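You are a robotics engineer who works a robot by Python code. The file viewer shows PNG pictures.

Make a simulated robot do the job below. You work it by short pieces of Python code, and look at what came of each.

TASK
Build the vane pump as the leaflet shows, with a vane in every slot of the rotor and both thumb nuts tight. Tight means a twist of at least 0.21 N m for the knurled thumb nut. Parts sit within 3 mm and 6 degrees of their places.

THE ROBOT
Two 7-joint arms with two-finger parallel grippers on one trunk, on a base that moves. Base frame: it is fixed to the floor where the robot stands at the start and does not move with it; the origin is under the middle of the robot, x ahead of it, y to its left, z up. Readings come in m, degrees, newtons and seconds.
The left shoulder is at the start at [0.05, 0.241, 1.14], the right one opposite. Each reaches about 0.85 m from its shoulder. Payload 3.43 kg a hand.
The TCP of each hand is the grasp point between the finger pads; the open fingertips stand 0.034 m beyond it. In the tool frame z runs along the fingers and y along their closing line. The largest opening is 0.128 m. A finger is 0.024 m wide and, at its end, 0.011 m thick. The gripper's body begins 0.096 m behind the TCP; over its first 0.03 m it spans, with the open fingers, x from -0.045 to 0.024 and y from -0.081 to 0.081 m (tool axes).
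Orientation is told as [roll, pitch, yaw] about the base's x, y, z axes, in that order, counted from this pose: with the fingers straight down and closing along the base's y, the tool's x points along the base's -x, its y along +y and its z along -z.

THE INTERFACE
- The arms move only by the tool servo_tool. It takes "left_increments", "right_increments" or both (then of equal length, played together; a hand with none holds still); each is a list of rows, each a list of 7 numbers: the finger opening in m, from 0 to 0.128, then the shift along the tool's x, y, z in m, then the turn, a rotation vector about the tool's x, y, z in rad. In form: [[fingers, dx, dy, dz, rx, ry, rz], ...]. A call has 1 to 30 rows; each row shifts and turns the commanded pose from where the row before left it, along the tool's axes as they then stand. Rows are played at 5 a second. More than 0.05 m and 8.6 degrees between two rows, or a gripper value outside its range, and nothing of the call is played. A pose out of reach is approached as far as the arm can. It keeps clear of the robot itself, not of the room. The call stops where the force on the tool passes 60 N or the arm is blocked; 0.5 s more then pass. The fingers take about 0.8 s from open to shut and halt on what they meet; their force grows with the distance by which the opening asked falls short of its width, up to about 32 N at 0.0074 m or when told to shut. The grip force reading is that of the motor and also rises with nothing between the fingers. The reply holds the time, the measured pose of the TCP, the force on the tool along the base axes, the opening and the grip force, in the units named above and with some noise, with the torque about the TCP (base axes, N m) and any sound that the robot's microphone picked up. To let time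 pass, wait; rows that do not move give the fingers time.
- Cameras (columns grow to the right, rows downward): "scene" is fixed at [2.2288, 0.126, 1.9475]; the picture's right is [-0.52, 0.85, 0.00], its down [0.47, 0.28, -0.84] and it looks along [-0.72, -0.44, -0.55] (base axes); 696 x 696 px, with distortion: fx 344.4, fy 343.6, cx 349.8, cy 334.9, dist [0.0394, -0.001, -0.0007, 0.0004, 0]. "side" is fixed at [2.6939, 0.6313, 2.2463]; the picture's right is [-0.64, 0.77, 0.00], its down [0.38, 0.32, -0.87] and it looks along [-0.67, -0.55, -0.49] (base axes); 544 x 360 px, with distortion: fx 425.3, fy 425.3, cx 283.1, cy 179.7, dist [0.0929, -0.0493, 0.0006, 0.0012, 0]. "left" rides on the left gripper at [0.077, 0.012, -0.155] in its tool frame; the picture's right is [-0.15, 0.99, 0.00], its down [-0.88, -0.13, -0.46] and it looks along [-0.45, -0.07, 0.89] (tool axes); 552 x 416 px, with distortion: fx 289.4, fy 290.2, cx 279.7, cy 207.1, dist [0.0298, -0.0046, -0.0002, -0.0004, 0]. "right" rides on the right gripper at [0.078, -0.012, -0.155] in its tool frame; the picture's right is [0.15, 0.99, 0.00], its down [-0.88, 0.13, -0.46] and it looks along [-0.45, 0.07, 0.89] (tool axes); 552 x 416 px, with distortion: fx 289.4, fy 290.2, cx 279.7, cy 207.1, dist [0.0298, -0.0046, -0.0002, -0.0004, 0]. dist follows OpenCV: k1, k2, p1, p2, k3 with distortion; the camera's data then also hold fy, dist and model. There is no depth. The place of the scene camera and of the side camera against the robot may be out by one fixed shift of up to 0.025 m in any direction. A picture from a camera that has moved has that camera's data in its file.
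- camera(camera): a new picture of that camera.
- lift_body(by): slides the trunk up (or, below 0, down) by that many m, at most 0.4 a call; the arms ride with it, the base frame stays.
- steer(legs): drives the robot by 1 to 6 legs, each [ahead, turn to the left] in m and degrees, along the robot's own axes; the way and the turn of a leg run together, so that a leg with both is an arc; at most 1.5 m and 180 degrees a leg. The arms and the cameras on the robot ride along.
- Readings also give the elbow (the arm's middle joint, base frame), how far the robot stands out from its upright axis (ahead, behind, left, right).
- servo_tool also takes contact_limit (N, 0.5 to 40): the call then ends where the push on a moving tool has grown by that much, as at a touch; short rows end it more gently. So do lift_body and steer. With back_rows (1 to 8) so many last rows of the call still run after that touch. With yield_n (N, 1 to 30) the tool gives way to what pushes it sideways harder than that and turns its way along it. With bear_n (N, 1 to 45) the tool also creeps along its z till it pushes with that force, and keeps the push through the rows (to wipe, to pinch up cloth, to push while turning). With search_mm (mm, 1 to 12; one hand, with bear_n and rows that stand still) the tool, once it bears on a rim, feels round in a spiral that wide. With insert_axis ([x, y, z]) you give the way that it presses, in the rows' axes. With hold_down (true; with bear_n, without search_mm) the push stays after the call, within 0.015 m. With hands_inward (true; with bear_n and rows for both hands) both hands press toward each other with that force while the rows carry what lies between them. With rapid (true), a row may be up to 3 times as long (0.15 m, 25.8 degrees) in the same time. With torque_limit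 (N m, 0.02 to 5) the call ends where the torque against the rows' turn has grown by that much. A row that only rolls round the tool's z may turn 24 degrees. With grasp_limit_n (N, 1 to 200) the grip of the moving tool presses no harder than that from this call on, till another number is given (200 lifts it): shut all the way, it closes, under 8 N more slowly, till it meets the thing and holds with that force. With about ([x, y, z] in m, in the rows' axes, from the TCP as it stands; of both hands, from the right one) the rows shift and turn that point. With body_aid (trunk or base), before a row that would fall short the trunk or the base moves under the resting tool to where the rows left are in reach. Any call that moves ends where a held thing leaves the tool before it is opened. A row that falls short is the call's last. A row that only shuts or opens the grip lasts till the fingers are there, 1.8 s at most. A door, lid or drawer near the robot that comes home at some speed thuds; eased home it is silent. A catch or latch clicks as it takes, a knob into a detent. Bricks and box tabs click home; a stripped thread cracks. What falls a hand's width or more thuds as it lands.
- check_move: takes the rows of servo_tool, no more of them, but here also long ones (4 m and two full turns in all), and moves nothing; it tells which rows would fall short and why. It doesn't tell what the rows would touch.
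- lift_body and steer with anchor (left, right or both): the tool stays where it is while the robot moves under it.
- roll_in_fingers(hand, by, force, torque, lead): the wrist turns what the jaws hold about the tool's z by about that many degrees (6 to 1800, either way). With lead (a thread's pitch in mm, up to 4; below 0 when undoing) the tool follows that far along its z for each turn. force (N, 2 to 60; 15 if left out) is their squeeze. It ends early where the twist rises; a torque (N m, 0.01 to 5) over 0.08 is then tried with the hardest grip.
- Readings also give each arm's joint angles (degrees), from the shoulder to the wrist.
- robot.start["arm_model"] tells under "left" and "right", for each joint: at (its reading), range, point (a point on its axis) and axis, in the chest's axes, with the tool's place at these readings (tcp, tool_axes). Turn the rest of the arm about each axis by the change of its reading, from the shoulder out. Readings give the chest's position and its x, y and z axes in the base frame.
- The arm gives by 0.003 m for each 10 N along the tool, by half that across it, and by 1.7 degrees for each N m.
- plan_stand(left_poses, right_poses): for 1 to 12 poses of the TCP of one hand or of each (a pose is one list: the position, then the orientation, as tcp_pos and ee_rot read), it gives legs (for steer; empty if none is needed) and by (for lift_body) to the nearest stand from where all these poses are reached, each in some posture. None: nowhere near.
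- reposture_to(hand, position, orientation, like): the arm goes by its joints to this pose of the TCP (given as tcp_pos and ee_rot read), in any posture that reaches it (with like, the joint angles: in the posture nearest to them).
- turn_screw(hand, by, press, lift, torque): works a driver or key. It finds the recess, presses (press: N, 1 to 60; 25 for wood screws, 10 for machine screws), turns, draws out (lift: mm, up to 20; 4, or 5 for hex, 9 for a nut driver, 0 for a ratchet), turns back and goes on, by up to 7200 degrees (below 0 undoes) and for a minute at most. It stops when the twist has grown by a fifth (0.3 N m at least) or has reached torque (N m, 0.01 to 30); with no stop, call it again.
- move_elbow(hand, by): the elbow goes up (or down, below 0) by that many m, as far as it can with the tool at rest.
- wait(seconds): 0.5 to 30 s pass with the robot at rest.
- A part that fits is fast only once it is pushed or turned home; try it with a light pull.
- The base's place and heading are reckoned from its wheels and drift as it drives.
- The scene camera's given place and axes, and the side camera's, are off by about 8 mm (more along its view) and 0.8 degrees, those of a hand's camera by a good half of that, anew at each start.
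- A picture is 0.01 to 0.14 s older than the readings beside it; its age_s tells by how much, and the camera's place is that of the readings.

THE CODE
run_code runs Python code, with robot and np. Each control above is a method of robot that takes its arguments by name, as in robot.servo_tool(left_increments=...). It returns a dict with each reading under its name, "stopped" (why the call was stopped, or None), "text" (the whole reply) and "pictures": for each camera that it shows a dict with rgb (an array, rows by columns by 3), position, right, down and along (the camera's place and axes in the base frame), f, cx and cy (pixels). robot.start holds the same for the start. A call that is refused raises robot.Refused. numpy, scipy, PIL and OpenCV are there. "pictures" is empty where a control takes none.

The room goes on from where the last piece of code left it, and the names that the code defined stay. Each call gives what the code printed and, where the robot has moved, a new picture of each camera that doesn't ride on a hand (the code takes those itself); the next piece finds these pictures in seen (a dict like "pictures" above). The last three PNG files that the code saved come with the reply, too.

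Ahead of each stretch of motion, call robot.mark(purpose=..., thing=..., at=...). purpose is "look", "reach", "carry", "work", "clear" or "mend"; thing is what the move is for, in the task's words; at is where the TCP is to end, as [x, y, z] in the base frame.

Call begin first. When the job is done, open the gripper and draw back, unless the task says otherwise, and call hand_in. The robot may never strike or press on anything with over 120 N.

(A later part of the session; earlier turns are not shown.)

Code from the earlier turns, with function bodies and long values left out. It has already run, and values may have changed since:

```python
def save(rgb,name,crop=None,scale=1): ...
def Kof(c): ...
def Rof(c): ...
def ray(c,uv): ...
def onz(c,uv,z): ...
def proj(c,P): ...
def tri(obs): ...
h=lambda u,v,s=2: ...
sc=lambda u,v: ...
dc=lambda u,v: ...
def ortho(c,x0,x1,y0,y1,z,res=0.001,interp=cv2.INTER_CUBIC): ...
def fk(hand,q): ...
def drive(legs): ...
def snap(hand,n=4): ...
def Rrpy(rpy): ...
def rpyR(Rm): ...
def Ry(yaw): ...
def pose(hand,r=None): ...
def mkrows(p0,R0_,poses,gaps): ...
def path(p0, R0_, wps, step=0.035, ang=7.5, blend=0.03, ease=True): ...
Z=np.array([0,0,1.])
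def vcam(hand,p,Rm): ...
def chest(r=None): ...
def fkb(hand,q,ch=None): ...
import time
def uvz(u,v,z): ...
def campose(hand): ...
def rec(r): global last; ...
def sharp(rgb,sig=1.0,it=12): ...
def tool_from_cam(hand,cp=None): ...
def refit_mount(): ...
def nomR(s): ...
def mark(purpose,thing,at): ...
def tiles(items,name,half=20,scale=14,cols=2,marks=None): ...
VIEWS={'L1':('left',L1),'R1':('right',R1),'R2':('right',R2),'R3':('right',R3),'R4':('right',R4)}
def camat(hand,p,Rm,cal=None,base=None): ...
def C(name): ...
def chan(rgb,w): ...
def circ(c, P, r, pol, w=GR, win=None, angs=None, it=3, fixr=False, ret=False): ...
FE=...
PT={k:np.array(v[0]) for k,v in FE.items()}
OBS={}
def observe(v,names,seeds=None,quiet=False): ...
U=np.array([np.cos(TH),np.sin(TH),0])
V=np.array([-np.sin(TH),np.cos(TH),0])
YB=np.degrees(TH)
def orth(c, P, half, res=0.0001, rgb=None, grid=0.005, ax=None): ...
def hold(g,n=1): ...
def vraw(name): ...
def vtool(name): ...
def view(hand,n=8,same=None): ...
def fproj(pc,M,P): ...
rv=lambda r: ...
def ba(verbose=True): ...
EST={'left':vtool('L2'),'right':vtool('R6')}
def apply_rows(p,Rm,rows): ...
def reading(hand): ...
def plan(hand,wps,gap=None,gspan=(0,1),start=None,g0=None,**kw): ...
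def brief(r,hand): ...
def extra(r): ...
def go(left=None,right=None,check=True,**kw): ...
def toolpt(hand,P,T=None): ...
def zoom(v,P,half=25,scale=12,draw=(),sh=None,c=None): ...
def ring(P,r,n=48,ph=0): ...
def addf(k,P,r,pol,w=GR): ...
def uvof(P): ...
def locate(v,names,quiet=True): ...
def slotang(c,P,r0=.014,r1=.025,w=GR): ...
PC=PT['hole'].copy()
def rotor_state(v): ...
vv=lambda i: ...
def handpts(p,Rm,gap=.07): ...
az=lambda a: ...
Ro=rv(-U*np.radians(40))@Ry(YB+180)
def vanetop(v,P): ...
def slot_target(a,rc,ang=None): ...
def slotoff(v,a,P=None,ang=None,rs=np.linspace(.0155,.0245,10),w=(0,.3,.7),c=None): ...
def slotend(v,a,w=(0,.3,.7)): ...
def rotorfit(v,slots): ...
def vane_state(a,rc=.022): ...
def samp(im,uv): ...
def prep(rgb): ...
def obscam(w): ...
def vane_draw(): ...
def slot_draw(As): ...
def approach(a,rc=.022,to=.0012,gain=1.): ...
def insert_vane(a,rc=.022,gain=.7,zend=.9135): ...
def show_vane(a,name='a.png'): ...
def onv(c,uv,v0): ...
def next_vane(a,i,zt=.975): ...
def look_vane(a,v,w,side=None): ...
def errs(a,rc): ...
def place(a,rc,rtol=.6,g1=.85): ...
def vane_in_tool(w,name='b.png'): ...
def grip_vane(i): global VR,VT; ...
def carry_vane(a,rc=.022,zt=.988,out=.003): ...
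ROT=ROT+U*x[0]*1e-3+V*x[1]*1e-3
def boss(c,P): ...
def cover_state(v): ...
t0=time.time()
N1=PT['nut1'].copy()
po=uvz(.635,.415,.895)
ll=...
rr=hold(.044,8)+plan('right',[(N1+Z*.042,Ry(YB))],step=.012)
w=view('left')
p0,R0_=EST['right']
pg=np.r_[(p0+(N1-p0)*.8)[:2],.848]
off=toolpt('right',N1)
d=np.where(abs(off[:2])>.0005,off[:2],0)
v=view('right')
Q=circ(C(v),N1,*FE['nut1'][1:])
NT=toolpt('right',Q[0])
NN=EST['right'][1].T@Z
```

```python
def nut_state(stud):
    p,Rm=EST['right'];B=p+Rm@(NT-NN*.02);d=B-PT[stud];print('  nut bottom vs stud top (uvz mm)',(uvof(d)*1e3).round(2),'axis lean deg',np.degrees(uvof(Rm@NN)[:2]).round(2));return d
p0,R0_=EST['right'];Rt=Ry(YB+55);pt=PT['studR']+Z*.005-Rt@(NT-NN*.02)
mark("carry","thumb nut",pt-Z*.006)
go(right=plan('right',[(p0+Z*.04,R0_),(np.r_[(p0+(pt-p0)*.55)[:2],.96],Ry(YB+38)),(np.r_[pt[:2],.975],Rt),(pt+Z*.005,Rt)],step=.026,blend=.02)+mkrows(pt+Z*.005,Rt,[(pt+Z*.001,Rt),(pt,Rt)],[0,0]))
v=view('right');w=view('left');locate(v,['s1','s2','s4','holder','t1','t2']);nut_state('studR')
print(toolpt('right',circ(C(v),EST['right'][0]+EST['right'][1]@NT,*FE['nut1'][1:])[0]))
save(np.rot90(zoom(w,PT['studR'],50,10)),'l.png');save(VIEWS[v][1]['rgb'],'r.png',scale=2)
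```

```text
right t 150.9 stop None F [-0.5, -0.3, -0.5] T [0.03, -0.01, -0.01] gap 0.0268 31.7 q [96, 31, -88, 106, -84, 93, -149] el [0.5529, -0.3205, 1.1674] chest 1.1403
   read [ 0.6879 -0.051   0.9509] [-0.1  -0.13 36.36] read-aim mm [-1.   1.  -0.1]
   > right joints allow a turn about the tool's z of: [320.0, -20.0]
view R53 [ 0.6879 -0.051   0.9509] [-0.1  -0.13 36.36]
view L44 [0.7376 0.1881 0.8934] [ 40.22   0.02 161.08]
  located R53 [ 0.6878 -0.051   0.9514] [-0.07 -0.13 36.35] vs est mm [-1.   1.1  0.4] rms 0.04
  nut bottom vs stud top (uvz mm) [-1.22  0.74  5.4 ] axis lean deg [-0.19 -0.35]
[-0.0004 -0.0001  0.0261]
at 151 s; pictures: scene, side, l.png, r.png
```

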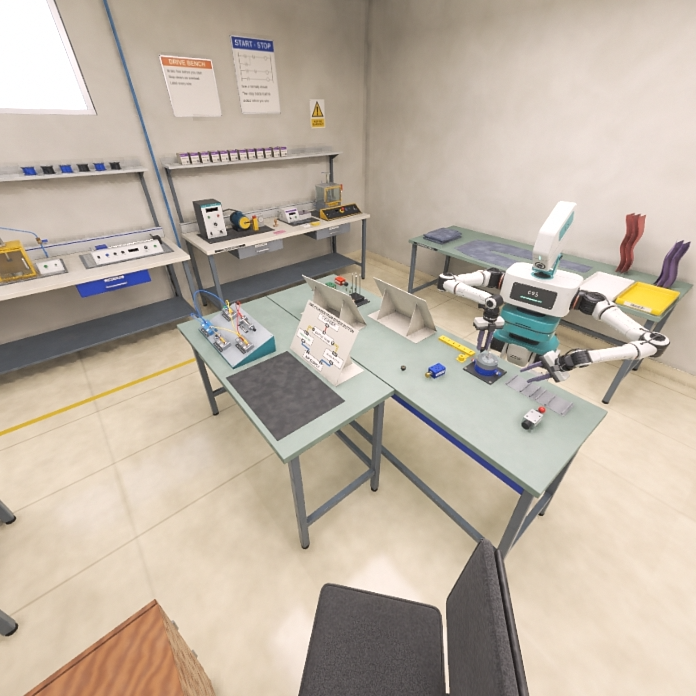

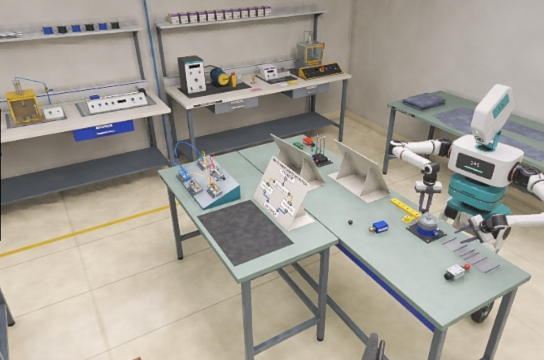

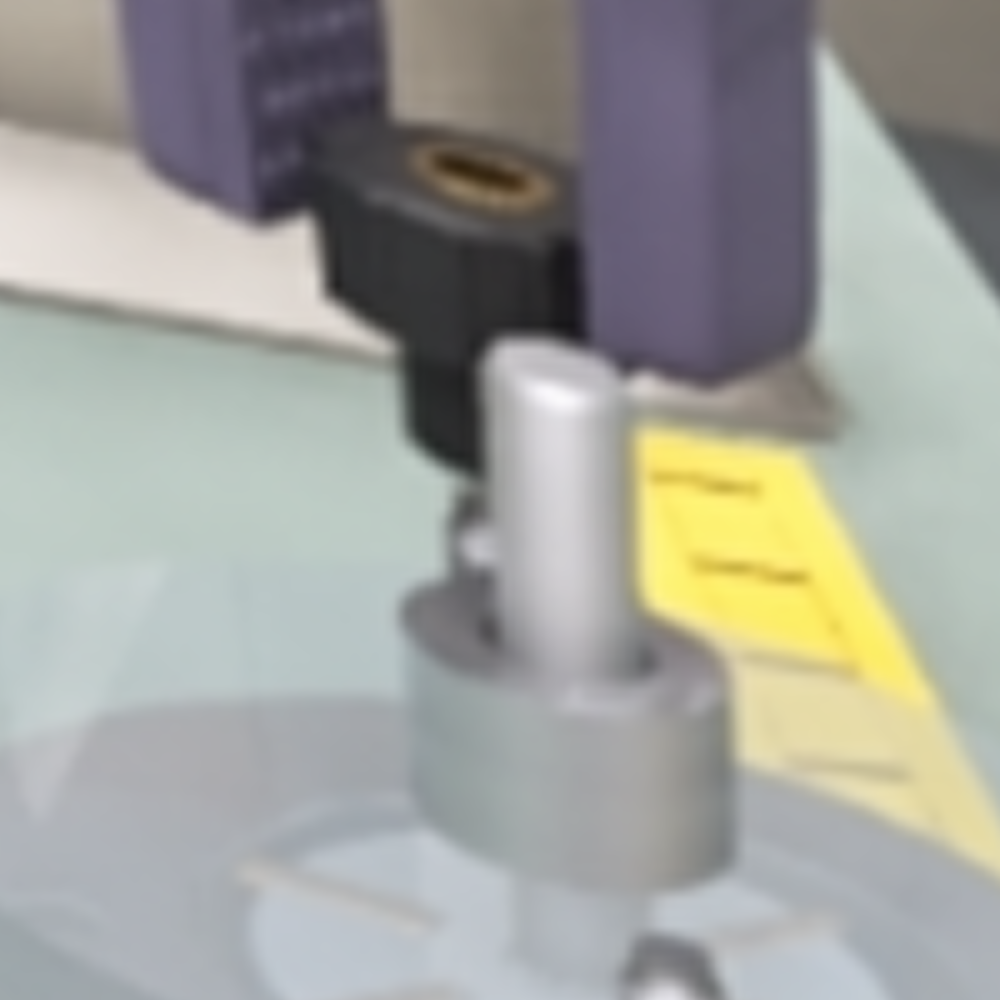

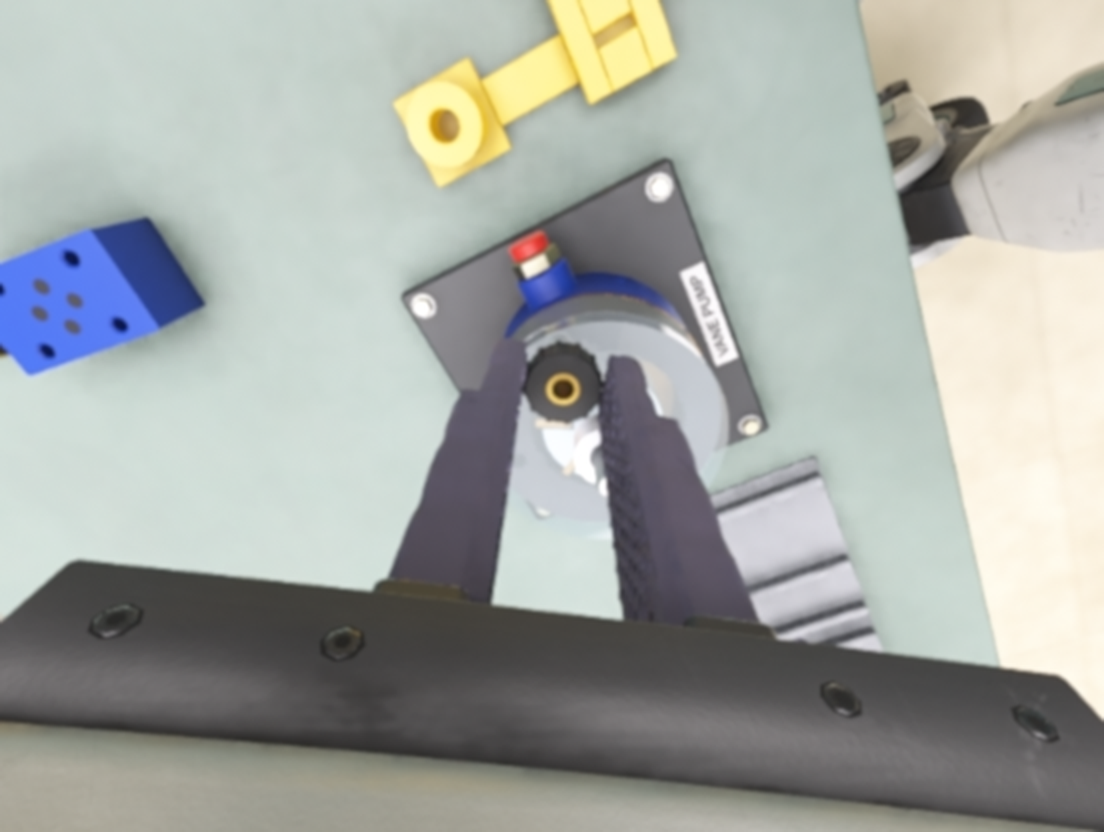

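```python
d=-nut_state('studR')*.8;d[2]=0;p0,R0_=EST['right']
zs=[.0015,.003,.005,.007,.009,.011,.013]
go(right=mkrows(p0,R0_,[(p0+d-Z*z,R0_) for z in zs],[0]*len(zs)),contact_limit=3)
v=view('right');w=view('left');locate(v,['s1','s2','s4','holder','t1','t2']);nut_state('studR')
print(toolpt('right',circ(C(v),EST['right'][0]+EST['right'][1]@NT,*FE['nut1'][1:])[0]))
save(np.rot90(zoom(w,PT['studR'],50,10)),'l.png')
```

```text
nut bottom vs stud top (uvz mm) [-1.22  0.74  5.4 ] axis lean deg [-0.19 -0.35]
right t 152.7 stop stopped in row 6 (right hand): the force on the tool changed by as much as was asked; the commanded pose now lies on the row's line, as far along as the tool got F [0.0, 0.6, 0.1] T [0.02, -0.05, 0.0] gap 0.0268 31.8 q [95, 31, -88, 106, -85, 93, -149] el [0.5536, -0.324, 1.1648] chest 1.1402
   read [ 0.6885 -0.0519  0.9432] [-0.06 -0.11 36.35] read-aim mm [-0.  -0.1  4.8]
   > right joints allow a turn about the tool's z of: [320.0, -20.0]
   > stopped in row 6 (right hand): the force on the tool changed by as much as was asked; the commanded pose now lies on the row's line, as far along as the tool got
view R54 [ 0.6885 -0.0519  0.9432] [-0.06 -0.11 36.35]
view L45 [0.7376 0.1881 0.8933] [ 40.22   0.02 161.09]
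  located R54 [ 0.6888 -0.0521  0.9434] [-0.07 -0.11 36.31] vs est mm [ 0.2 -0.2  0.3] rms 0.04
  nut bottom vs stud top (uvz mm) [ 0.06 -0.04 -2.54] axis lean deg [-0.18 -0.33]
[-0.0004 -0.0001  0.0261]
at 153 s; pictures: scene, side, l.png
```

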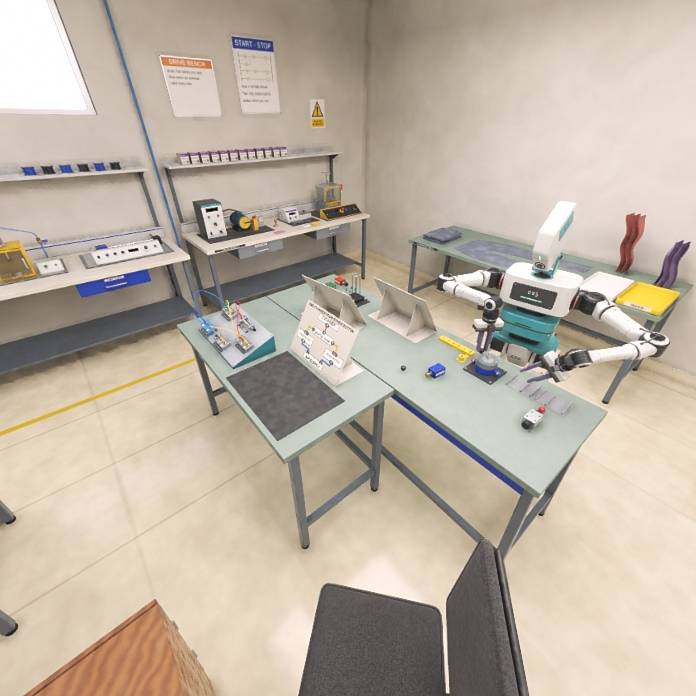

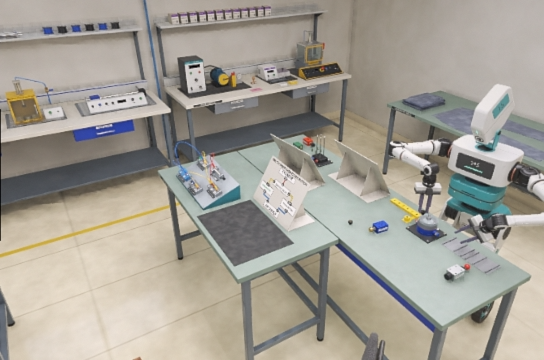

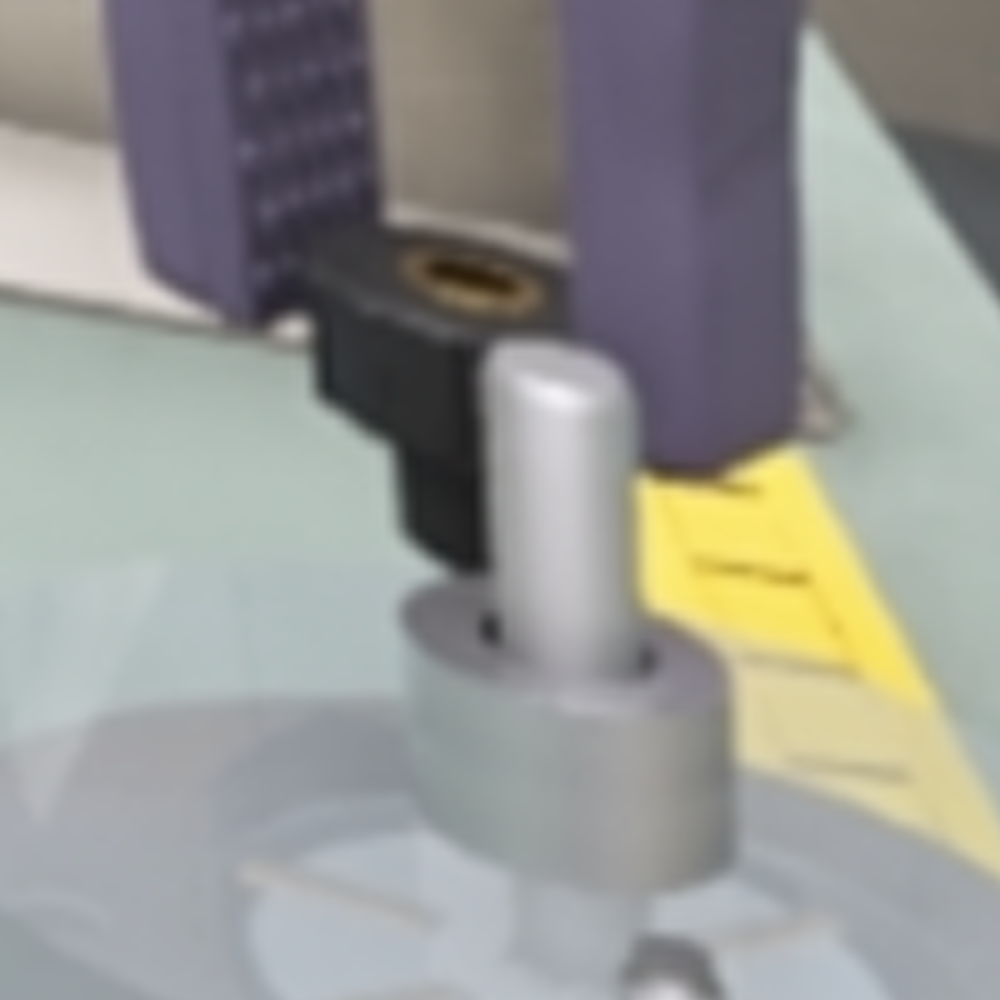

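```python
def rollrows(deg,g,step=23.5):
    n=int(np.ceil(abs(deg)/step));return [[g,0,0,0,0,0,float(np.radians(deg/n))]]*n
ALLF=['s1','s2','s3','s4','holder','t1','t2','t3','t4']
def visible(v,names=ALLF,gap=.027):
    c=C(v);o=[];p,Rm=vtool(v);ctl=np.array(c['position'])
    for k in names:
        uv=proj(c,PT[k])[0]
        if (PT[k]-ctl)@c['along']<.05 or not(10<uv[0]<541 and 10<uv[1]<272+uv[0]*.115): continue
        t=np.linspace(0,1,200)[:,None];S=PT[k]+(ctl-PT[k])*t;L_=(S-p)@Rm
        if ((abs(L_[:,0])<.018)&(abs(L_[:,1])<gap/2+.027)&(L_[:,2]<.036)).any(): continue
        if ((np.linalg.norm((S-PC)[:,:2],axis=1)<.059)&(S[:,2]<.89)).any(): continue
        o.append(k)
    return o
def nut_look(stud):
    v=view('right');w=view('left');fs=visible(v);print('  ',fs);locate(v,fs);p,Rm=EST['right'];c=C(v)
    Q=circ(c,np.r_[PT[stud][:2],p[2]-NT[2]],*FE['nut1'][1:])[0];o,d=ray(c,proj(c,Q)[0]);t=((PT[stud]-o)[:2]@d[:2])/(d[:2]@d[:2]);P=o+d*t
    print('  nut top on stud axis z %.4f'%P[2],'side',((P-PT[stud])[:2]*1e3).round(2),'in tool',toolpt('right',Q),'tool axis off',(uvof(p+Rm@[0,0,.03]-PT[stud])*1e3).round(2))
    save(np.hstack([np.rot90(zoom(w,PT[stud],50,8)),zoom(v,P,50,8,sh=(.9,10))]),'a.png');return v,w,P
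mark("work","thumb nut",EST['right'][0]-Z*.007)
go(right=rollrows(300,0,22),bear_n=3,torque_limit=.2)
nut_look('studR');nut_state('studR')
```

```text
right t 156.0 stop None F [2.1, 1.7, 2.6] T [0.05, 0.0, 0.06] gap 0.0268 32.3 q [98, 31, -93, 107, -83, 89, 150] el [0.549, -0.3199, 1.1787] chest 1.1403
   read [ 0.6894 -0.0532  0.942 ] [-0.26 -0.2  96.05] read-aim mm [ 0.6 -1.  -1.5]
   > right joints allow a turn about the tool's z of: [20.0, -320.0]
view R55 [ 0.6894 -0.0532  0.942 ] [-0.26 -0.2  96.05]
view L46 [0.7376 0.1881 0.8934] [ 40.22   0.02 161.09]
   ['s1', 's3', 's4', 'holder']
  located R55 [ 0.6893 -0.0526  0.9423] [-0.26 -0.2  96.11] vs est mm [-0.1  0.5  0.3] rms 0.09
  nut top on stud axis z 0.9153 side [0.13 0.04] in tool [-0.0004 -0.0001  0.0261] tool axis off [ 0.44 -0.68 12.42]
  nut bottom vs stud top (uvz mm) [ 0.26 -0.13 -3.68] axis lean deg [ 0.07 -0.49]
at 156 s; pictures: scene, side, a.png
```

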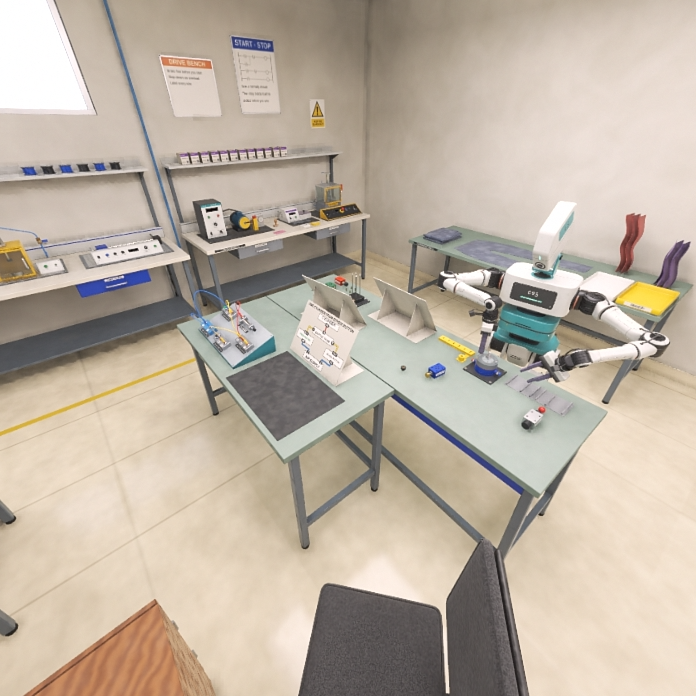

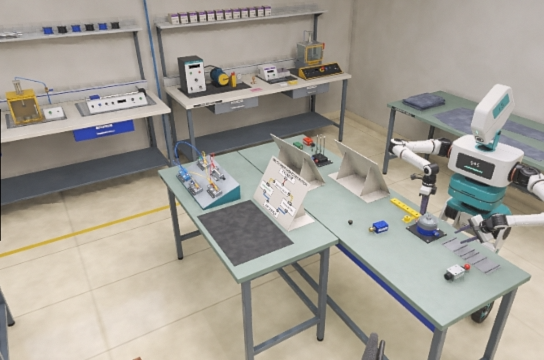

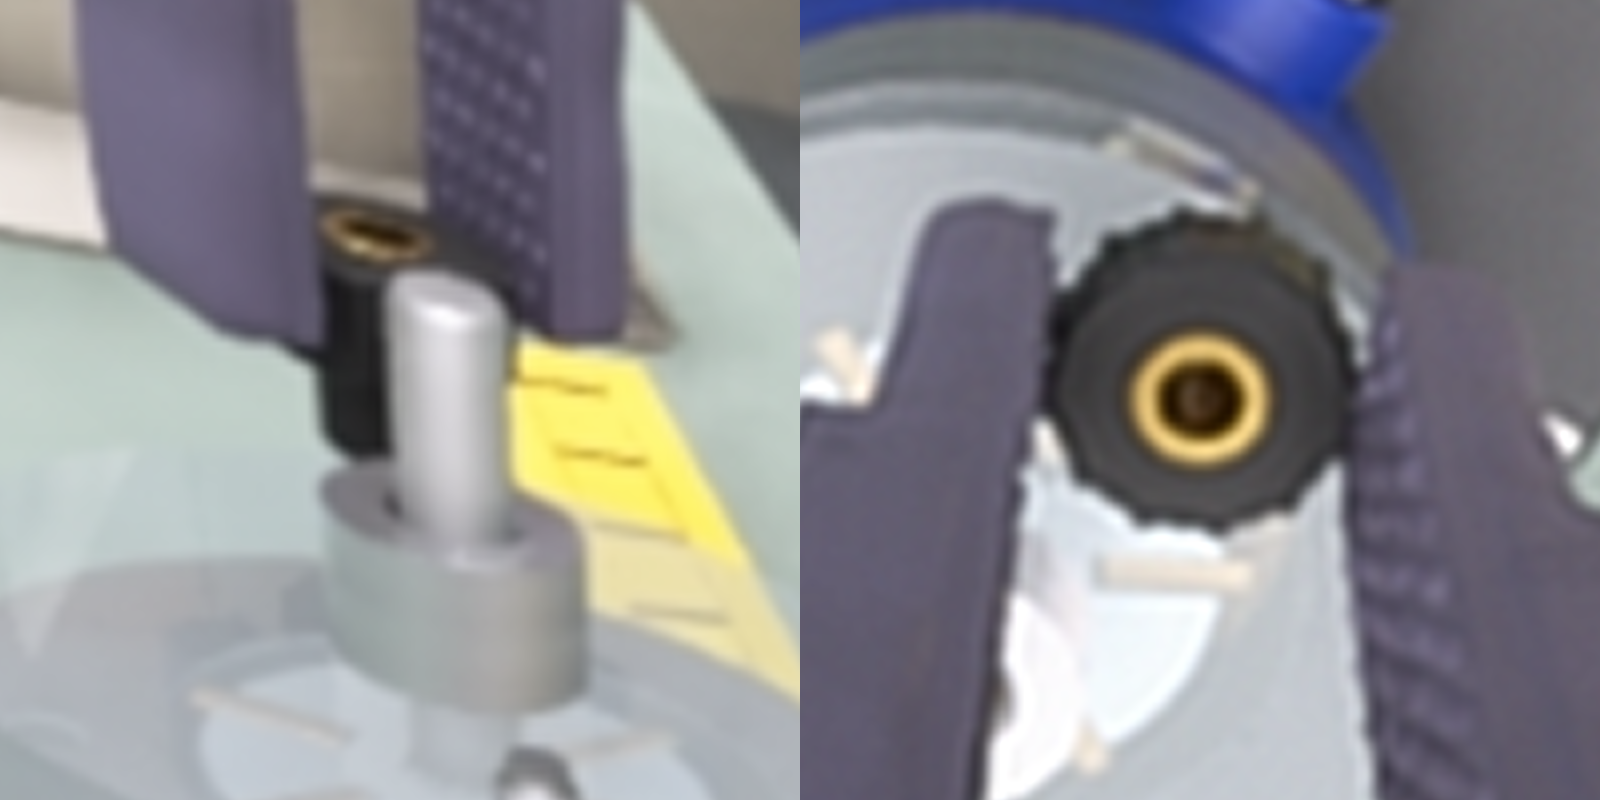

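```python
def back_stroke(stud,deg=300,ztcp=.942,g=.036):
    p,Rm=EST['right'];d=PT[stud]-(p+Rm@[0,0,.03]);d[2]=0;d=d*(np.linalg.norm(d)>.0004);d[2]=ztcp-p[2];dl=Rm.T@d
    go(right=hold(g)+[[g,*map(float,dl),0,0,0]]+rollrows(-deg,g))
    return nut_look(stud)
def fwd_stroke(stud,deg=300,tl=.2):
    p,Rm=EST['right'];d=PT[stud]-(p+Rm@[0,0,.03]);d[2]=0
    if np.linalg.norm(d)>.0006: go(right=[[0,*map(float,Rm.T@d),0,0,0]]+hold(0,2))
    else: go(right=hold(0))
    r=go(right=rollrows(deg,0,22),bear_n=2,torque_limit=tl);return r,nut_look(stud)
back_stroke('studR');fwd_stroke('studR');
```

```text
right t 159.9 stop None F [-0.5, -0.2, -0.8] T [0.02, 0.0, 0.01] gap 0.0358 0.0 q [91, 31, -85, 106, -88, 95, -150] el [0.556, -0.3193, 1.1478] chest 1.1432
   read [ 0.6882 -0.0521  0.9407] [ 0.2  -0.11 36.6 ] read-aim mm [-0.9 -0.3 -1.3]
   > right joints allow a turn about the tool's z of: [320.0, -20.0]
view R56 [ 0.6882 -0.0521  0.9407] [ 0.2  -0.11 36.6 ]
view L47 [0.7377 0.1881 0.8933] [ 40.16   0.07 161.09]
   ['s1', 's2', 's4', 'holder', 't1', 't2', 't3']
  located R56 [ 0.689  -0.0523  0.9407] [ 0.23 -0.11 36.6 ] vs est mm [-0.1 -0.4 -1.3] rms 0.04
  nut top on stud axis z 0.9161 side [ 0.08 -0.08] in tool [-0.0011  0.0002  0.0261] tool axis off [-0.09 -0.44 10.86]
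right t 160.6 stop None F [-0.8, 1.4, -0.3] T [-0.06, -0.06, 0.0] gap 0.0258 32.8 q [91, 31, -85, 107, -88, 95, -149] el [0.5567, -0.3214, 1.1508] chest 1.1432
   read [ 0.6884 -0.0515  0.9403] [-0.22 -0.13 36.28] read-aim mm [-0.7  0.8 -0.4]
   > right joints allow a turn about the tool's z of: [320.0, -20.0]
right t 164.0 stop None F [3.4, 1.5, 1.5] T [-0.08, 0.13, 0.04] gap 0.025 32.0 q [91, 30, -85, 106, -88, 95, 151] el [0.553, -0.3196, 1.1513] chest 1.1432
   read [ 0.6888 -0.0517  0.9394] [-0.05  0.17 95.88] read-aim mm [-0.2  0.6 -1.3]
   > right joints allow a turn about the tool's z of: [20.0, -320.0]
view R57 [ 0.6888 -0.0517  0.9394] [-0.05  0.17 95.88]
view L48 [0.7377 0.1882 0.8933] [ 40.22   0.07 161.09]
   ['s1', 's3', 's4', 'holder']
  located R57 [ 0.6892 -0.0513  0.9396] [-0.06  0.17 95.95] vs est mm [0.4 0.4 0.3] rms 0.08
  nut top on stud axis z 0.9146 side [0.04 0.01] in tool [-0.0001  0.0001  0.0261] tool axis off [-0.14  0.37  9.77]
at 164 s; pictures: scene, side, a.png
```

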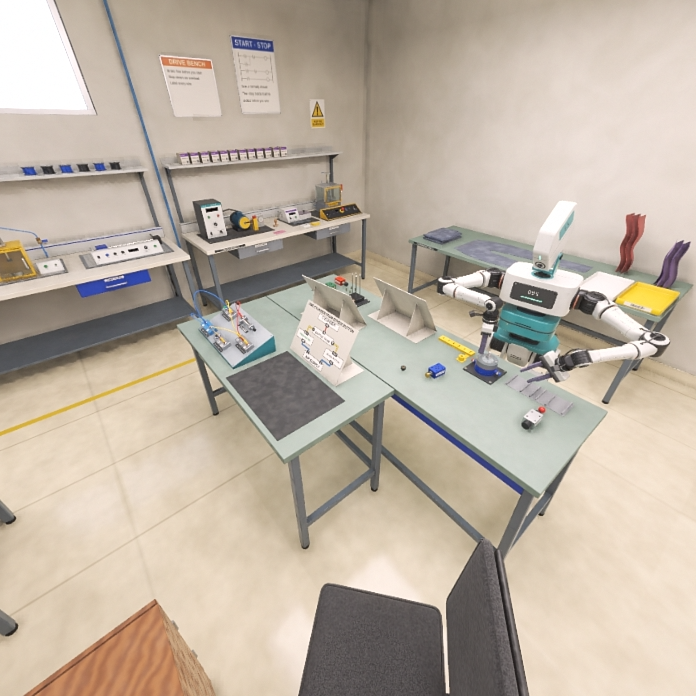

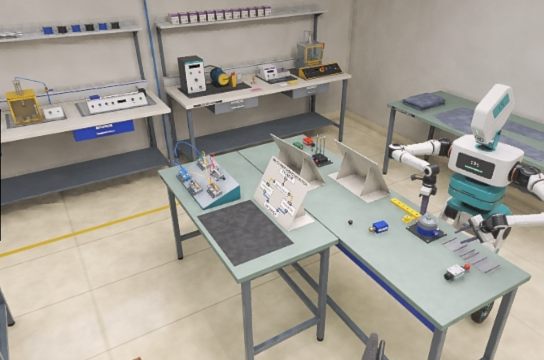

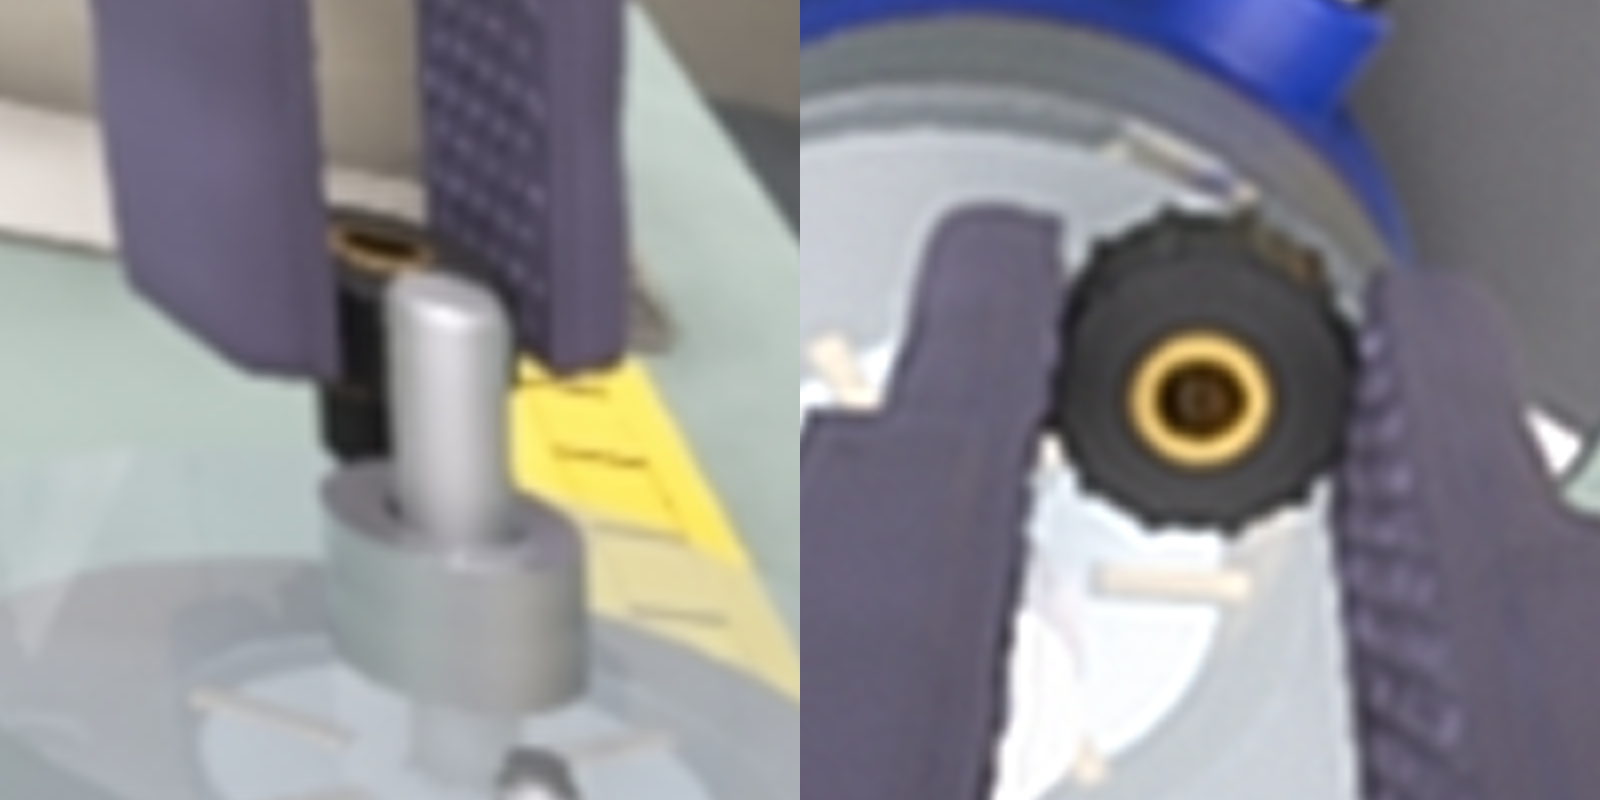

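```python
def fwd_stroke(stud,deg=300,tl=.15,gl=13,step=22):
    p,Rm=EST['right'];d=PT[stud]-(p+Rm@[0,0,.03]);d[2]=0
    if np.linalg.norm(d)>.0007: go(right=[[0,*map(float,Rm.T@d),0,0,0]]+hold(0,3),grasp_limit_n=gl)
    else: go(right=hold(0),grasp_limit_n=gl)
    r=go(right=rollrows(deg,0,step),bear_n=2,torque_limit=tl);return r,nut_look(stud)
for k in range(3):
    back_stroke('studR',ztcp=.9425);r,(v,w,P)=fwd_stroke('studR')
    if r['stopped']: break
```

```text
right t 167.9 stop None F [-1.1, 0.4, 0.5] T [0.01, 0.0, 0.0] gap 0.0361 0.0 q [89, 30, -82, 106, -89, 97, -149] el [0.5551, -0.3197, 1.1395] chest 1.1417
   read [ 0.6886 -0.0517  0.9418] [-0.05  0.11 36.43] read-aim mm [-0.6 -0.5 -0.7]
   > right joints allow a turn about the tool's z of: [320.0, -20.0]
view R58 [ 0.6886 -0.0517  0.9418] [-0.05  0.11 36.43]
view L49 [0.7376 0.188  0.8935] [ 40.22   0.07 161.08]
   ['s1', 's2', 's4', 'holder', 't1', 't2', 't3']
  located R58 [ 0.6885 -0.0518  0.9419] [-0.01  0.11 36.41] vs est mm [-0.6 -0.5 -0.6] rms 0.06
  nut top on stud axis z 0.9151 side [ 0.03 -0.03] in tool [-0.0003 -0.0005  0.0261] tool axis off [-0.67 -0.33 12.03]
right t 169.6 stop None F [1.0, 0.5, 0.4] T [-0.02, 0.0, 0.03] gap 0.027 12.1 q [89, 30, -82, 106, -89, 97, -149] el [0.5551, -0.3197, 1.1395] chest 1.1417
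   read [ 0.6896 -0.0512  0.9417] [ 0.12  0.14 36.59] read-aim mm [ 0.3  0.5 -0.2]
   > right joints allow a turn about the tool's z of: [320.0, -20.0]
right t 173.0 stop None F [0.1, -0.2, 2.3] T [0.0, 0.08, 0.03] gap 0.027 12.4 q [88, 30, -81, 106, -90, 98, 151] el [0.5556, -0.3151, 1.1337] chest 1.1417
   read [ 0.6884 -0.0514  0.9411] [ 0.11  0.14 96.13] read-aim mm [-0.8  0.3 -0.8]
   > right joints allow a turn about the tool's z of: [20.0, -320.0]
view R59 [ 0.6884 -0.0514  0.9411] [ 0.11  0.14 96.13]
view L50 [0.7375 0.1881 0.8935] [ 40.16   0.08 161.04]
   ['s1', 's3', 's4', 'holder']
  located R59 [ 0.6893 -0.0514  0.941 ] [ 0.09  0.13 96.2 ] vs est mm [ 0.9  0.  -0.1] rms 0.06
  nut top on stud axis z 0.9141 side [0.1  0.03] in tool [ 0.0006 -0.0001  0.0261] tool axis off [-0.08  0.28 11.14]
right t 176.9 stop None F [-0.6, -1.6, -0.7] T [0.01, 0.0, 0.01] gap 0.0359 0.1 q [87, 30, -80, 106, -90, 99, -150] el [0.5579, -0.316, 1.1298] chest 1.1439
   read [ 0.689  -0.0515  0.9417] [-0.03 -0.15 36.69] read-aim mm [-0.3 -0.2 -0.8]
   > right joints allow a turn about the tool's z of: [320.0, -20.0]
view R60 [ 0.689  -0.0515  0.9417] [-0.03 -0.15 36.69]
view L51 [0.7376 0.188  0.8934] [ 40.22   0.07 161.08]
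   ['s1', 's2', 's4', 'holder', 't1', 't2', 't3']
  located R60 [ 0.6894 -0.0514  0.9418] [ 0.01 -0.15 36.59] vs est mm [ 0.1 -0.1 -0.7] rms 0.05
  nut top on stud axis z 0.9138 side [ 0.07 -0.07] in tool [ 0.0012 -0.0004  0.0261] tool axis off [ 0.1   0.41 11.89]
right t 177.8 stop None F [0.0, 0.4, -0.3] T [0.0, 0.02, 0.0] gap 0.0274 10.5 q [86, 30, -80, 106, -90, 99, -149] el [0.5579, -0.316, 1.1298] chest 1.1439
   read [ 0.6892 -0.0517  0.9416] [ 0.1  -0.1  36.36] read-aim mm [-0.2 -0.3 -0.1]
   > right joints allow a turn about the tool's z of: [320.0, -20.0]
right t 181.2 stop None F [-0.2, 0.6, 0.1] T [-0.03, 0.01, -0.01] gap 0.0273 10.5 q [83, 29, -76, 106, -93, 102, 151] el [0.5572, -0.3162, 1.115] chest 1.1439
   read [ 0.6888 -0.051   0.94  ] [ 0.02  0.16 96.38] read-aim mm [-0.6  0.4 -1.7]
   > right joints allow a turn about the tool's z of: [20.0, -320.0]
view R61 [ 0.6888 -0.051   0.94  ] [ 0.02  0.16 96.38]
view L52 [0.7376 0.1881 0.8934] [ 40.22   0.07 161.09]
   ['s1', 's3', 's4', 'holder']
  located R61 [ 0.6892 -0.0512  0.9407] [ 0.01  0.17 96.38] vs est mm [ 0.4 -0.2  0.6] rms 0.08
  nut top on stud axis z 0.9126 side [0.09 0.03] in tool [ 0.0013 -0.0002  0.0261] tool axis off [-0.15  0.43 10.78]
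right t 185.1 stop None F [-0.2, -0.6, -0.1] T [-0.03, -0.03, 0.0] gap 0.0349 0.1 q [86, 30, -79, 106, -90, 100, -149] el [0.556, -0.3138, 1.1301] chest 1.1419
   read [ 0.6894 -0.0514  0.9421] [-0.01  0.25 36.59] read-aim mm [ 0.1  0.2 -0.4]
   > right joints allow a turn about the tool's z of: [320.0, -20.0]
view R62 [ 0.6894 -0.0514  0.9421] [-0.01  0.25 36.59]
view L53 [0.7377 0.1881 0.8934] [ 40.16   0.07 161.14]
   ['s1', 's2', 's4', 'holder', 't1', 't2', 't3']
  located R62 [ 0.6894 -0.0516  0.9422] [ 0.01  0.27 36.56] vs est mm [ 0.1  0.  -0.3] rms 0.05
  nut top on stud axis z 0.9128 side [ 0.11 -0.11] in tool [ 0.0014 -0.0004  0.0261] tool axis off [-0.01  0.05 12.31]
right t 186.4 stop None F [0.1, -0.6, 1.0] T [0.01, 0.0, 0.0] gap 0.0256 12.4 q [86, 30, -79, 106, -90, 100, -149] el [0.556, -0.3138, 1.1301] chest 1.1419
   read [ 0.6903 -0.0515  0.9417] [-0.07  0.16 36.25] read-aim mm [ 0.9  0.1 -0.5]
   > right joints allow a turn about the tool's z of: [320.0, -20.0]
right t 189.7 stop stopped in row 14 (right hand): the torque grew by the amount asked; the commanded pose is now the measured one F [-0.8, 0.6, 0.7] T [0.02, 0.07, -0.08] gap 0.0254 11.6 q [84, 30, -76, 106, -92, 102, 108] el [0.5568, -0.3148, 1.1157] chest 1.1419
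   read [ 0.6878 -0.0511  0.9409] [ -0.11   0.05 139.  ] read-aim mm [-1.5  0.5 -1.2]
   > right joints allow a turn about the tool's z of: [60.0, -280.0]
   > stopped in row 14 (right hand): the torque grew by the amount asked; the commanded pose is now the measured one
view R63 [ 0.6878 -0.0511  0.9409] [ -0.11   0.05 139.  ]
view L54 [0.7376 0.1881 0.8935] [ 40.22   0.13 161.09]
   ['s3', 's4', 'holder']
  located R63 [ 0.6886 -0.0513  0.9411] [ -0.12   0.07 138.98] vs est mm [ 0.8 -0.2  0.1] rms 0.03
  nut top on stud axis z 0.9113 side [-0.02 -0.03] in tool [ 0.0023 -0.0002  0.0261] tool axis off [-0.71  0.29 11.19]
at 190 s; pictures: scene, side, a.png
```

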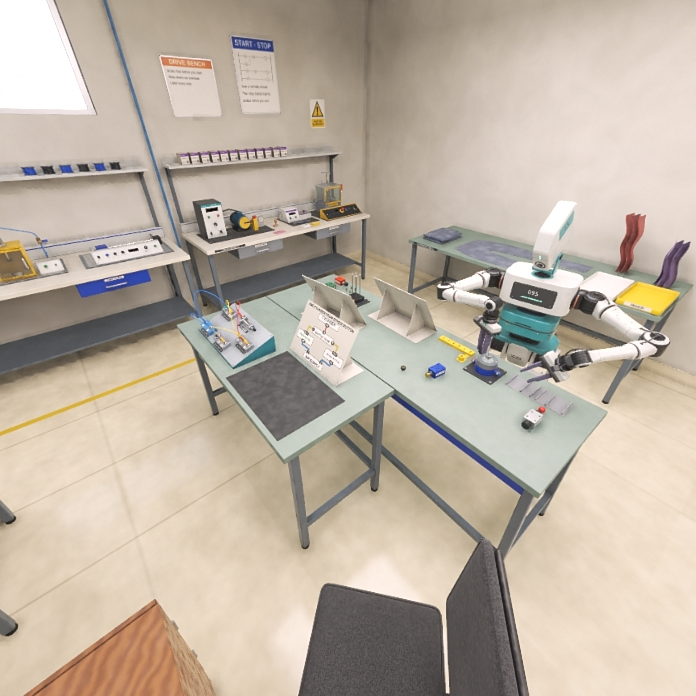

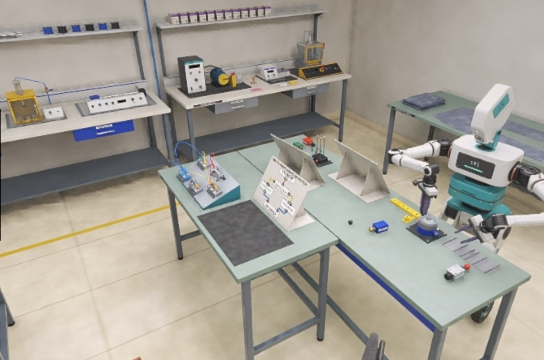

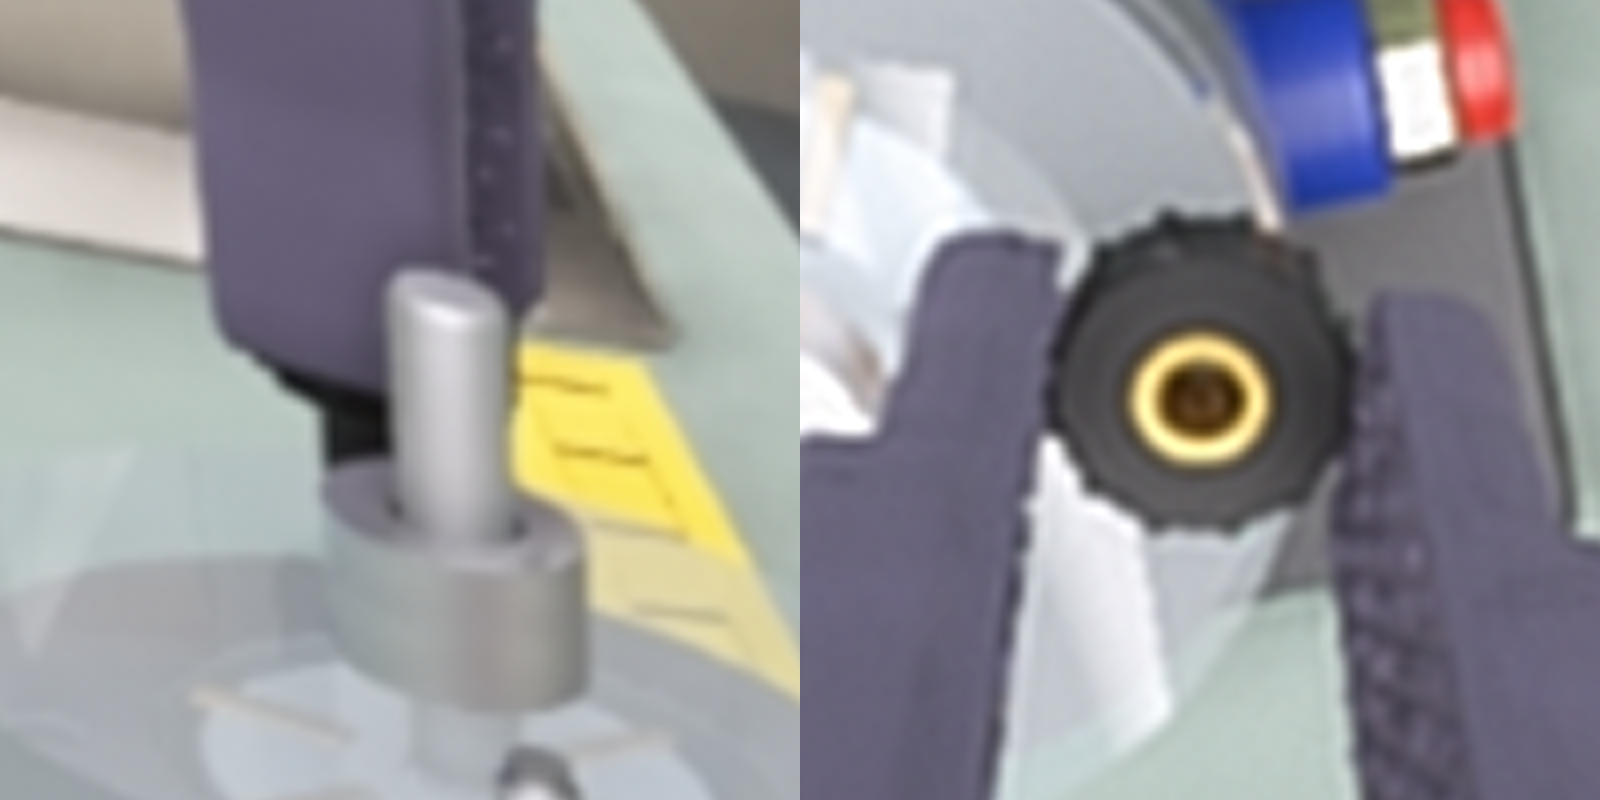

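```python
go(right=hold(0,3),grasp_limit_n=200)
r=go(right=rollrows(10,0,2)+hold(0,2),torque_limit=.42)
v,w,P=nut_look('studR')
```

```text
right t 190.4 stop None F [-1.2, 2.4, 0.2] T [-0.08, 0.04, -0.01] gap 0.0253 30.4 q [84, 30, -76, 106, -92, 102, 108] el [0.5568, -0.3148, 1.1157] chest 1.1419
   read [ 0.6878 -0.051   0.9409] [ -0.1   -0.03 139.01] read-aim mm [-0.8  0.2 -0.1]
   > right joints allow a turn about the tool's z of: [60.0, -280.0]
right t 193.5 stop None F [0.6, -0.5, 0.7] T [-0.02, 0.0, 0.2] gap 0.0248 30.7 q [87, 30, -80, 107, -91, 99, 118] el [0.5545, -0.3172, 1.1296] chest 1.142
   read [ 0.6879 -0.0515  0.9407] [ -0.17   0.2  129.37] read-aim mm [-0.7 -0.2 -0.4]
   > right joints allow a turn about the tool's z of: [50.0, -290.0]
view R64 [ 0.6879 -0.0515  0.9407] [ -0.17   0.2  129.37]
view L55 [0.7376 0.1881 0.8934] [ 40.21   0.12 161.09]
   ['s3', 's4', 'holder']
  located R64 [ 0.6887 -0.0512  0.9409] [ -0.19   0.22 129.37] vs est mm [ 0.1  0.1 -0.2] rms 0.08
  nut top on stud axis z 0.9112 side [0.01 0.01] in tool [ 0.0022 -0.0003  0.0261] tool axis off [-0.57  0.36 11.03]
at 194 s; pictures: scene, side, a.png
```

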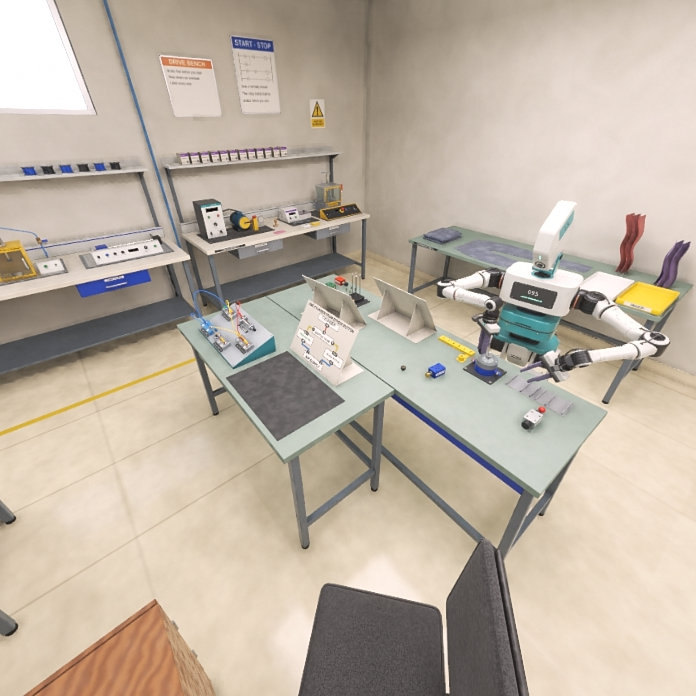

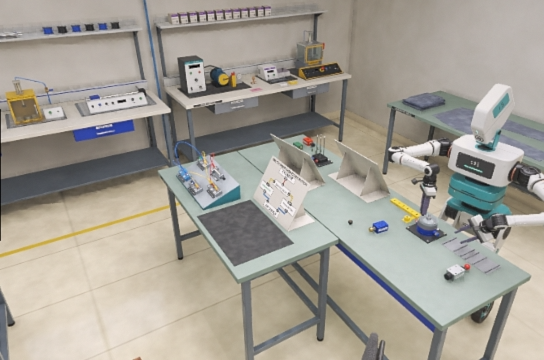

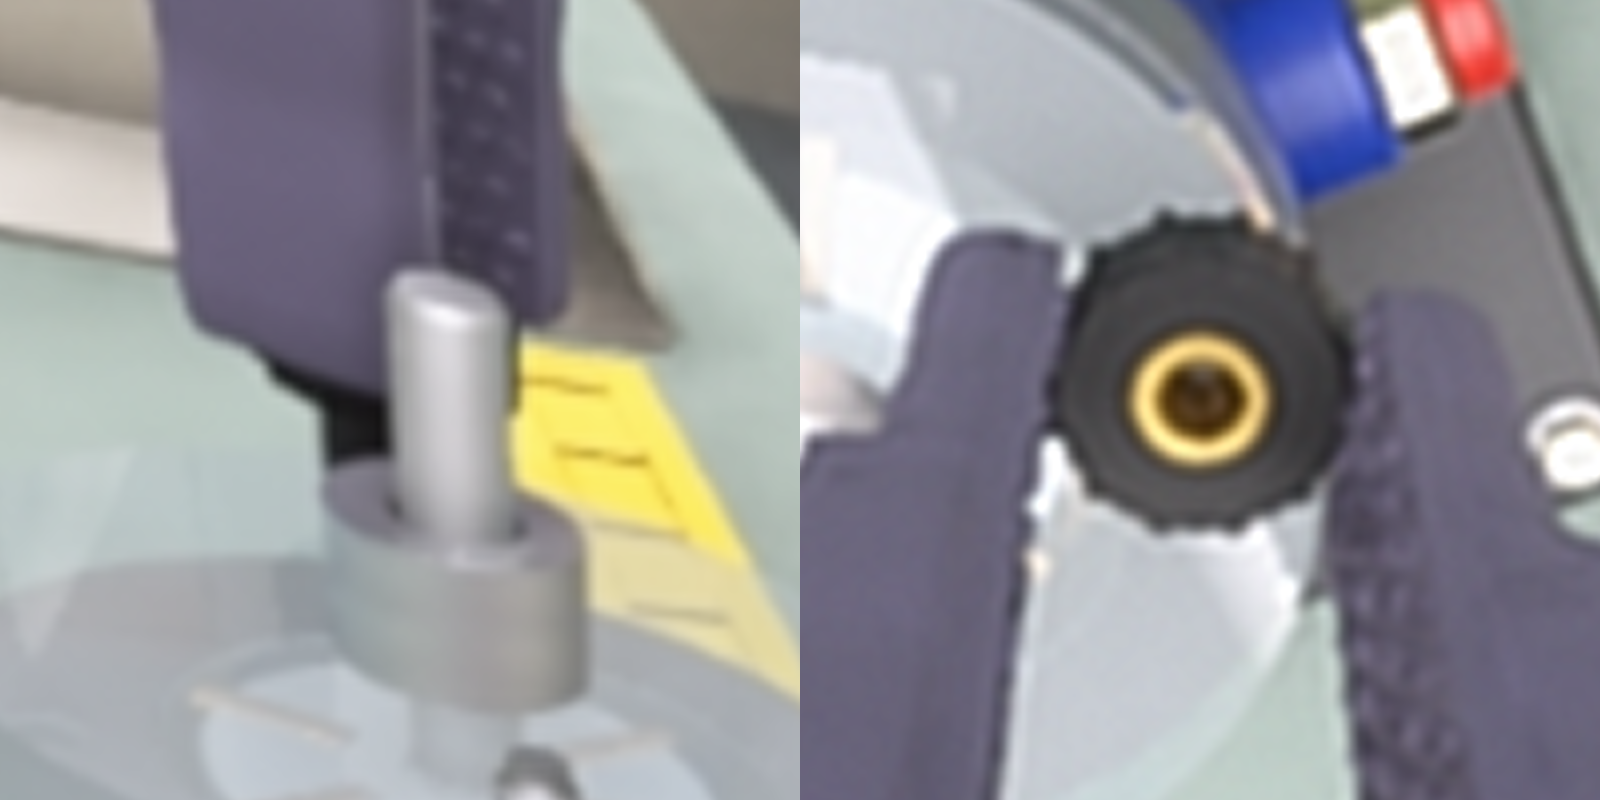

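```python
r=go(right=rollrows(10,0,2)+hold(0,2),torque_limit=.22)
v,w,P=nut_look('studR')
```

```text
right t 195.9 stop stopped in row 5 (right hand): the torque grew by the amount asked; the commanded pose is now the measured one F [-0.5, -0.6, 0.2] T [0.0, -0.2, -0.04] gap 0.0251 30.7 q [86, 30, -80, 107, -91, 99, 126] el [0.5549, -0.3184, 1.1302] chest 1.1421
   read [ 0.6879 -0.0506  0.9413] [ -0.52   0.15 121.06] read-aim mm [-0.8  0.6  0.4]
   > right joints allow a turn about the tool's z of: [40.0, -290.0]
   > stopped in row 5 (right hand): the torque grew by the amount asked; the commanded pose is now the measured one
view R65 [ 0.6879 -0.0506  0.9413] [ -0.52   0.15 121.06]
view L56 [0.7377 0.188  0.8933] [ 40.22   0.12 161.08]
   ['s3', 's4', 'holder']
  located R65 [ 0.6885 -0.0511  0.9409] [ -0.52   0.17 121.06] vs est mm [ 0.6 -0.5 -0.4] rms 0.07
  nut top on stud axis z 0.9113 side [-0.03 -0.02] in tool [ 0.0023 -0.0003  0.0261] tool axis off [-0.69  0.49 11.02]
at 196 s; pictures: scene, side, a.png
```

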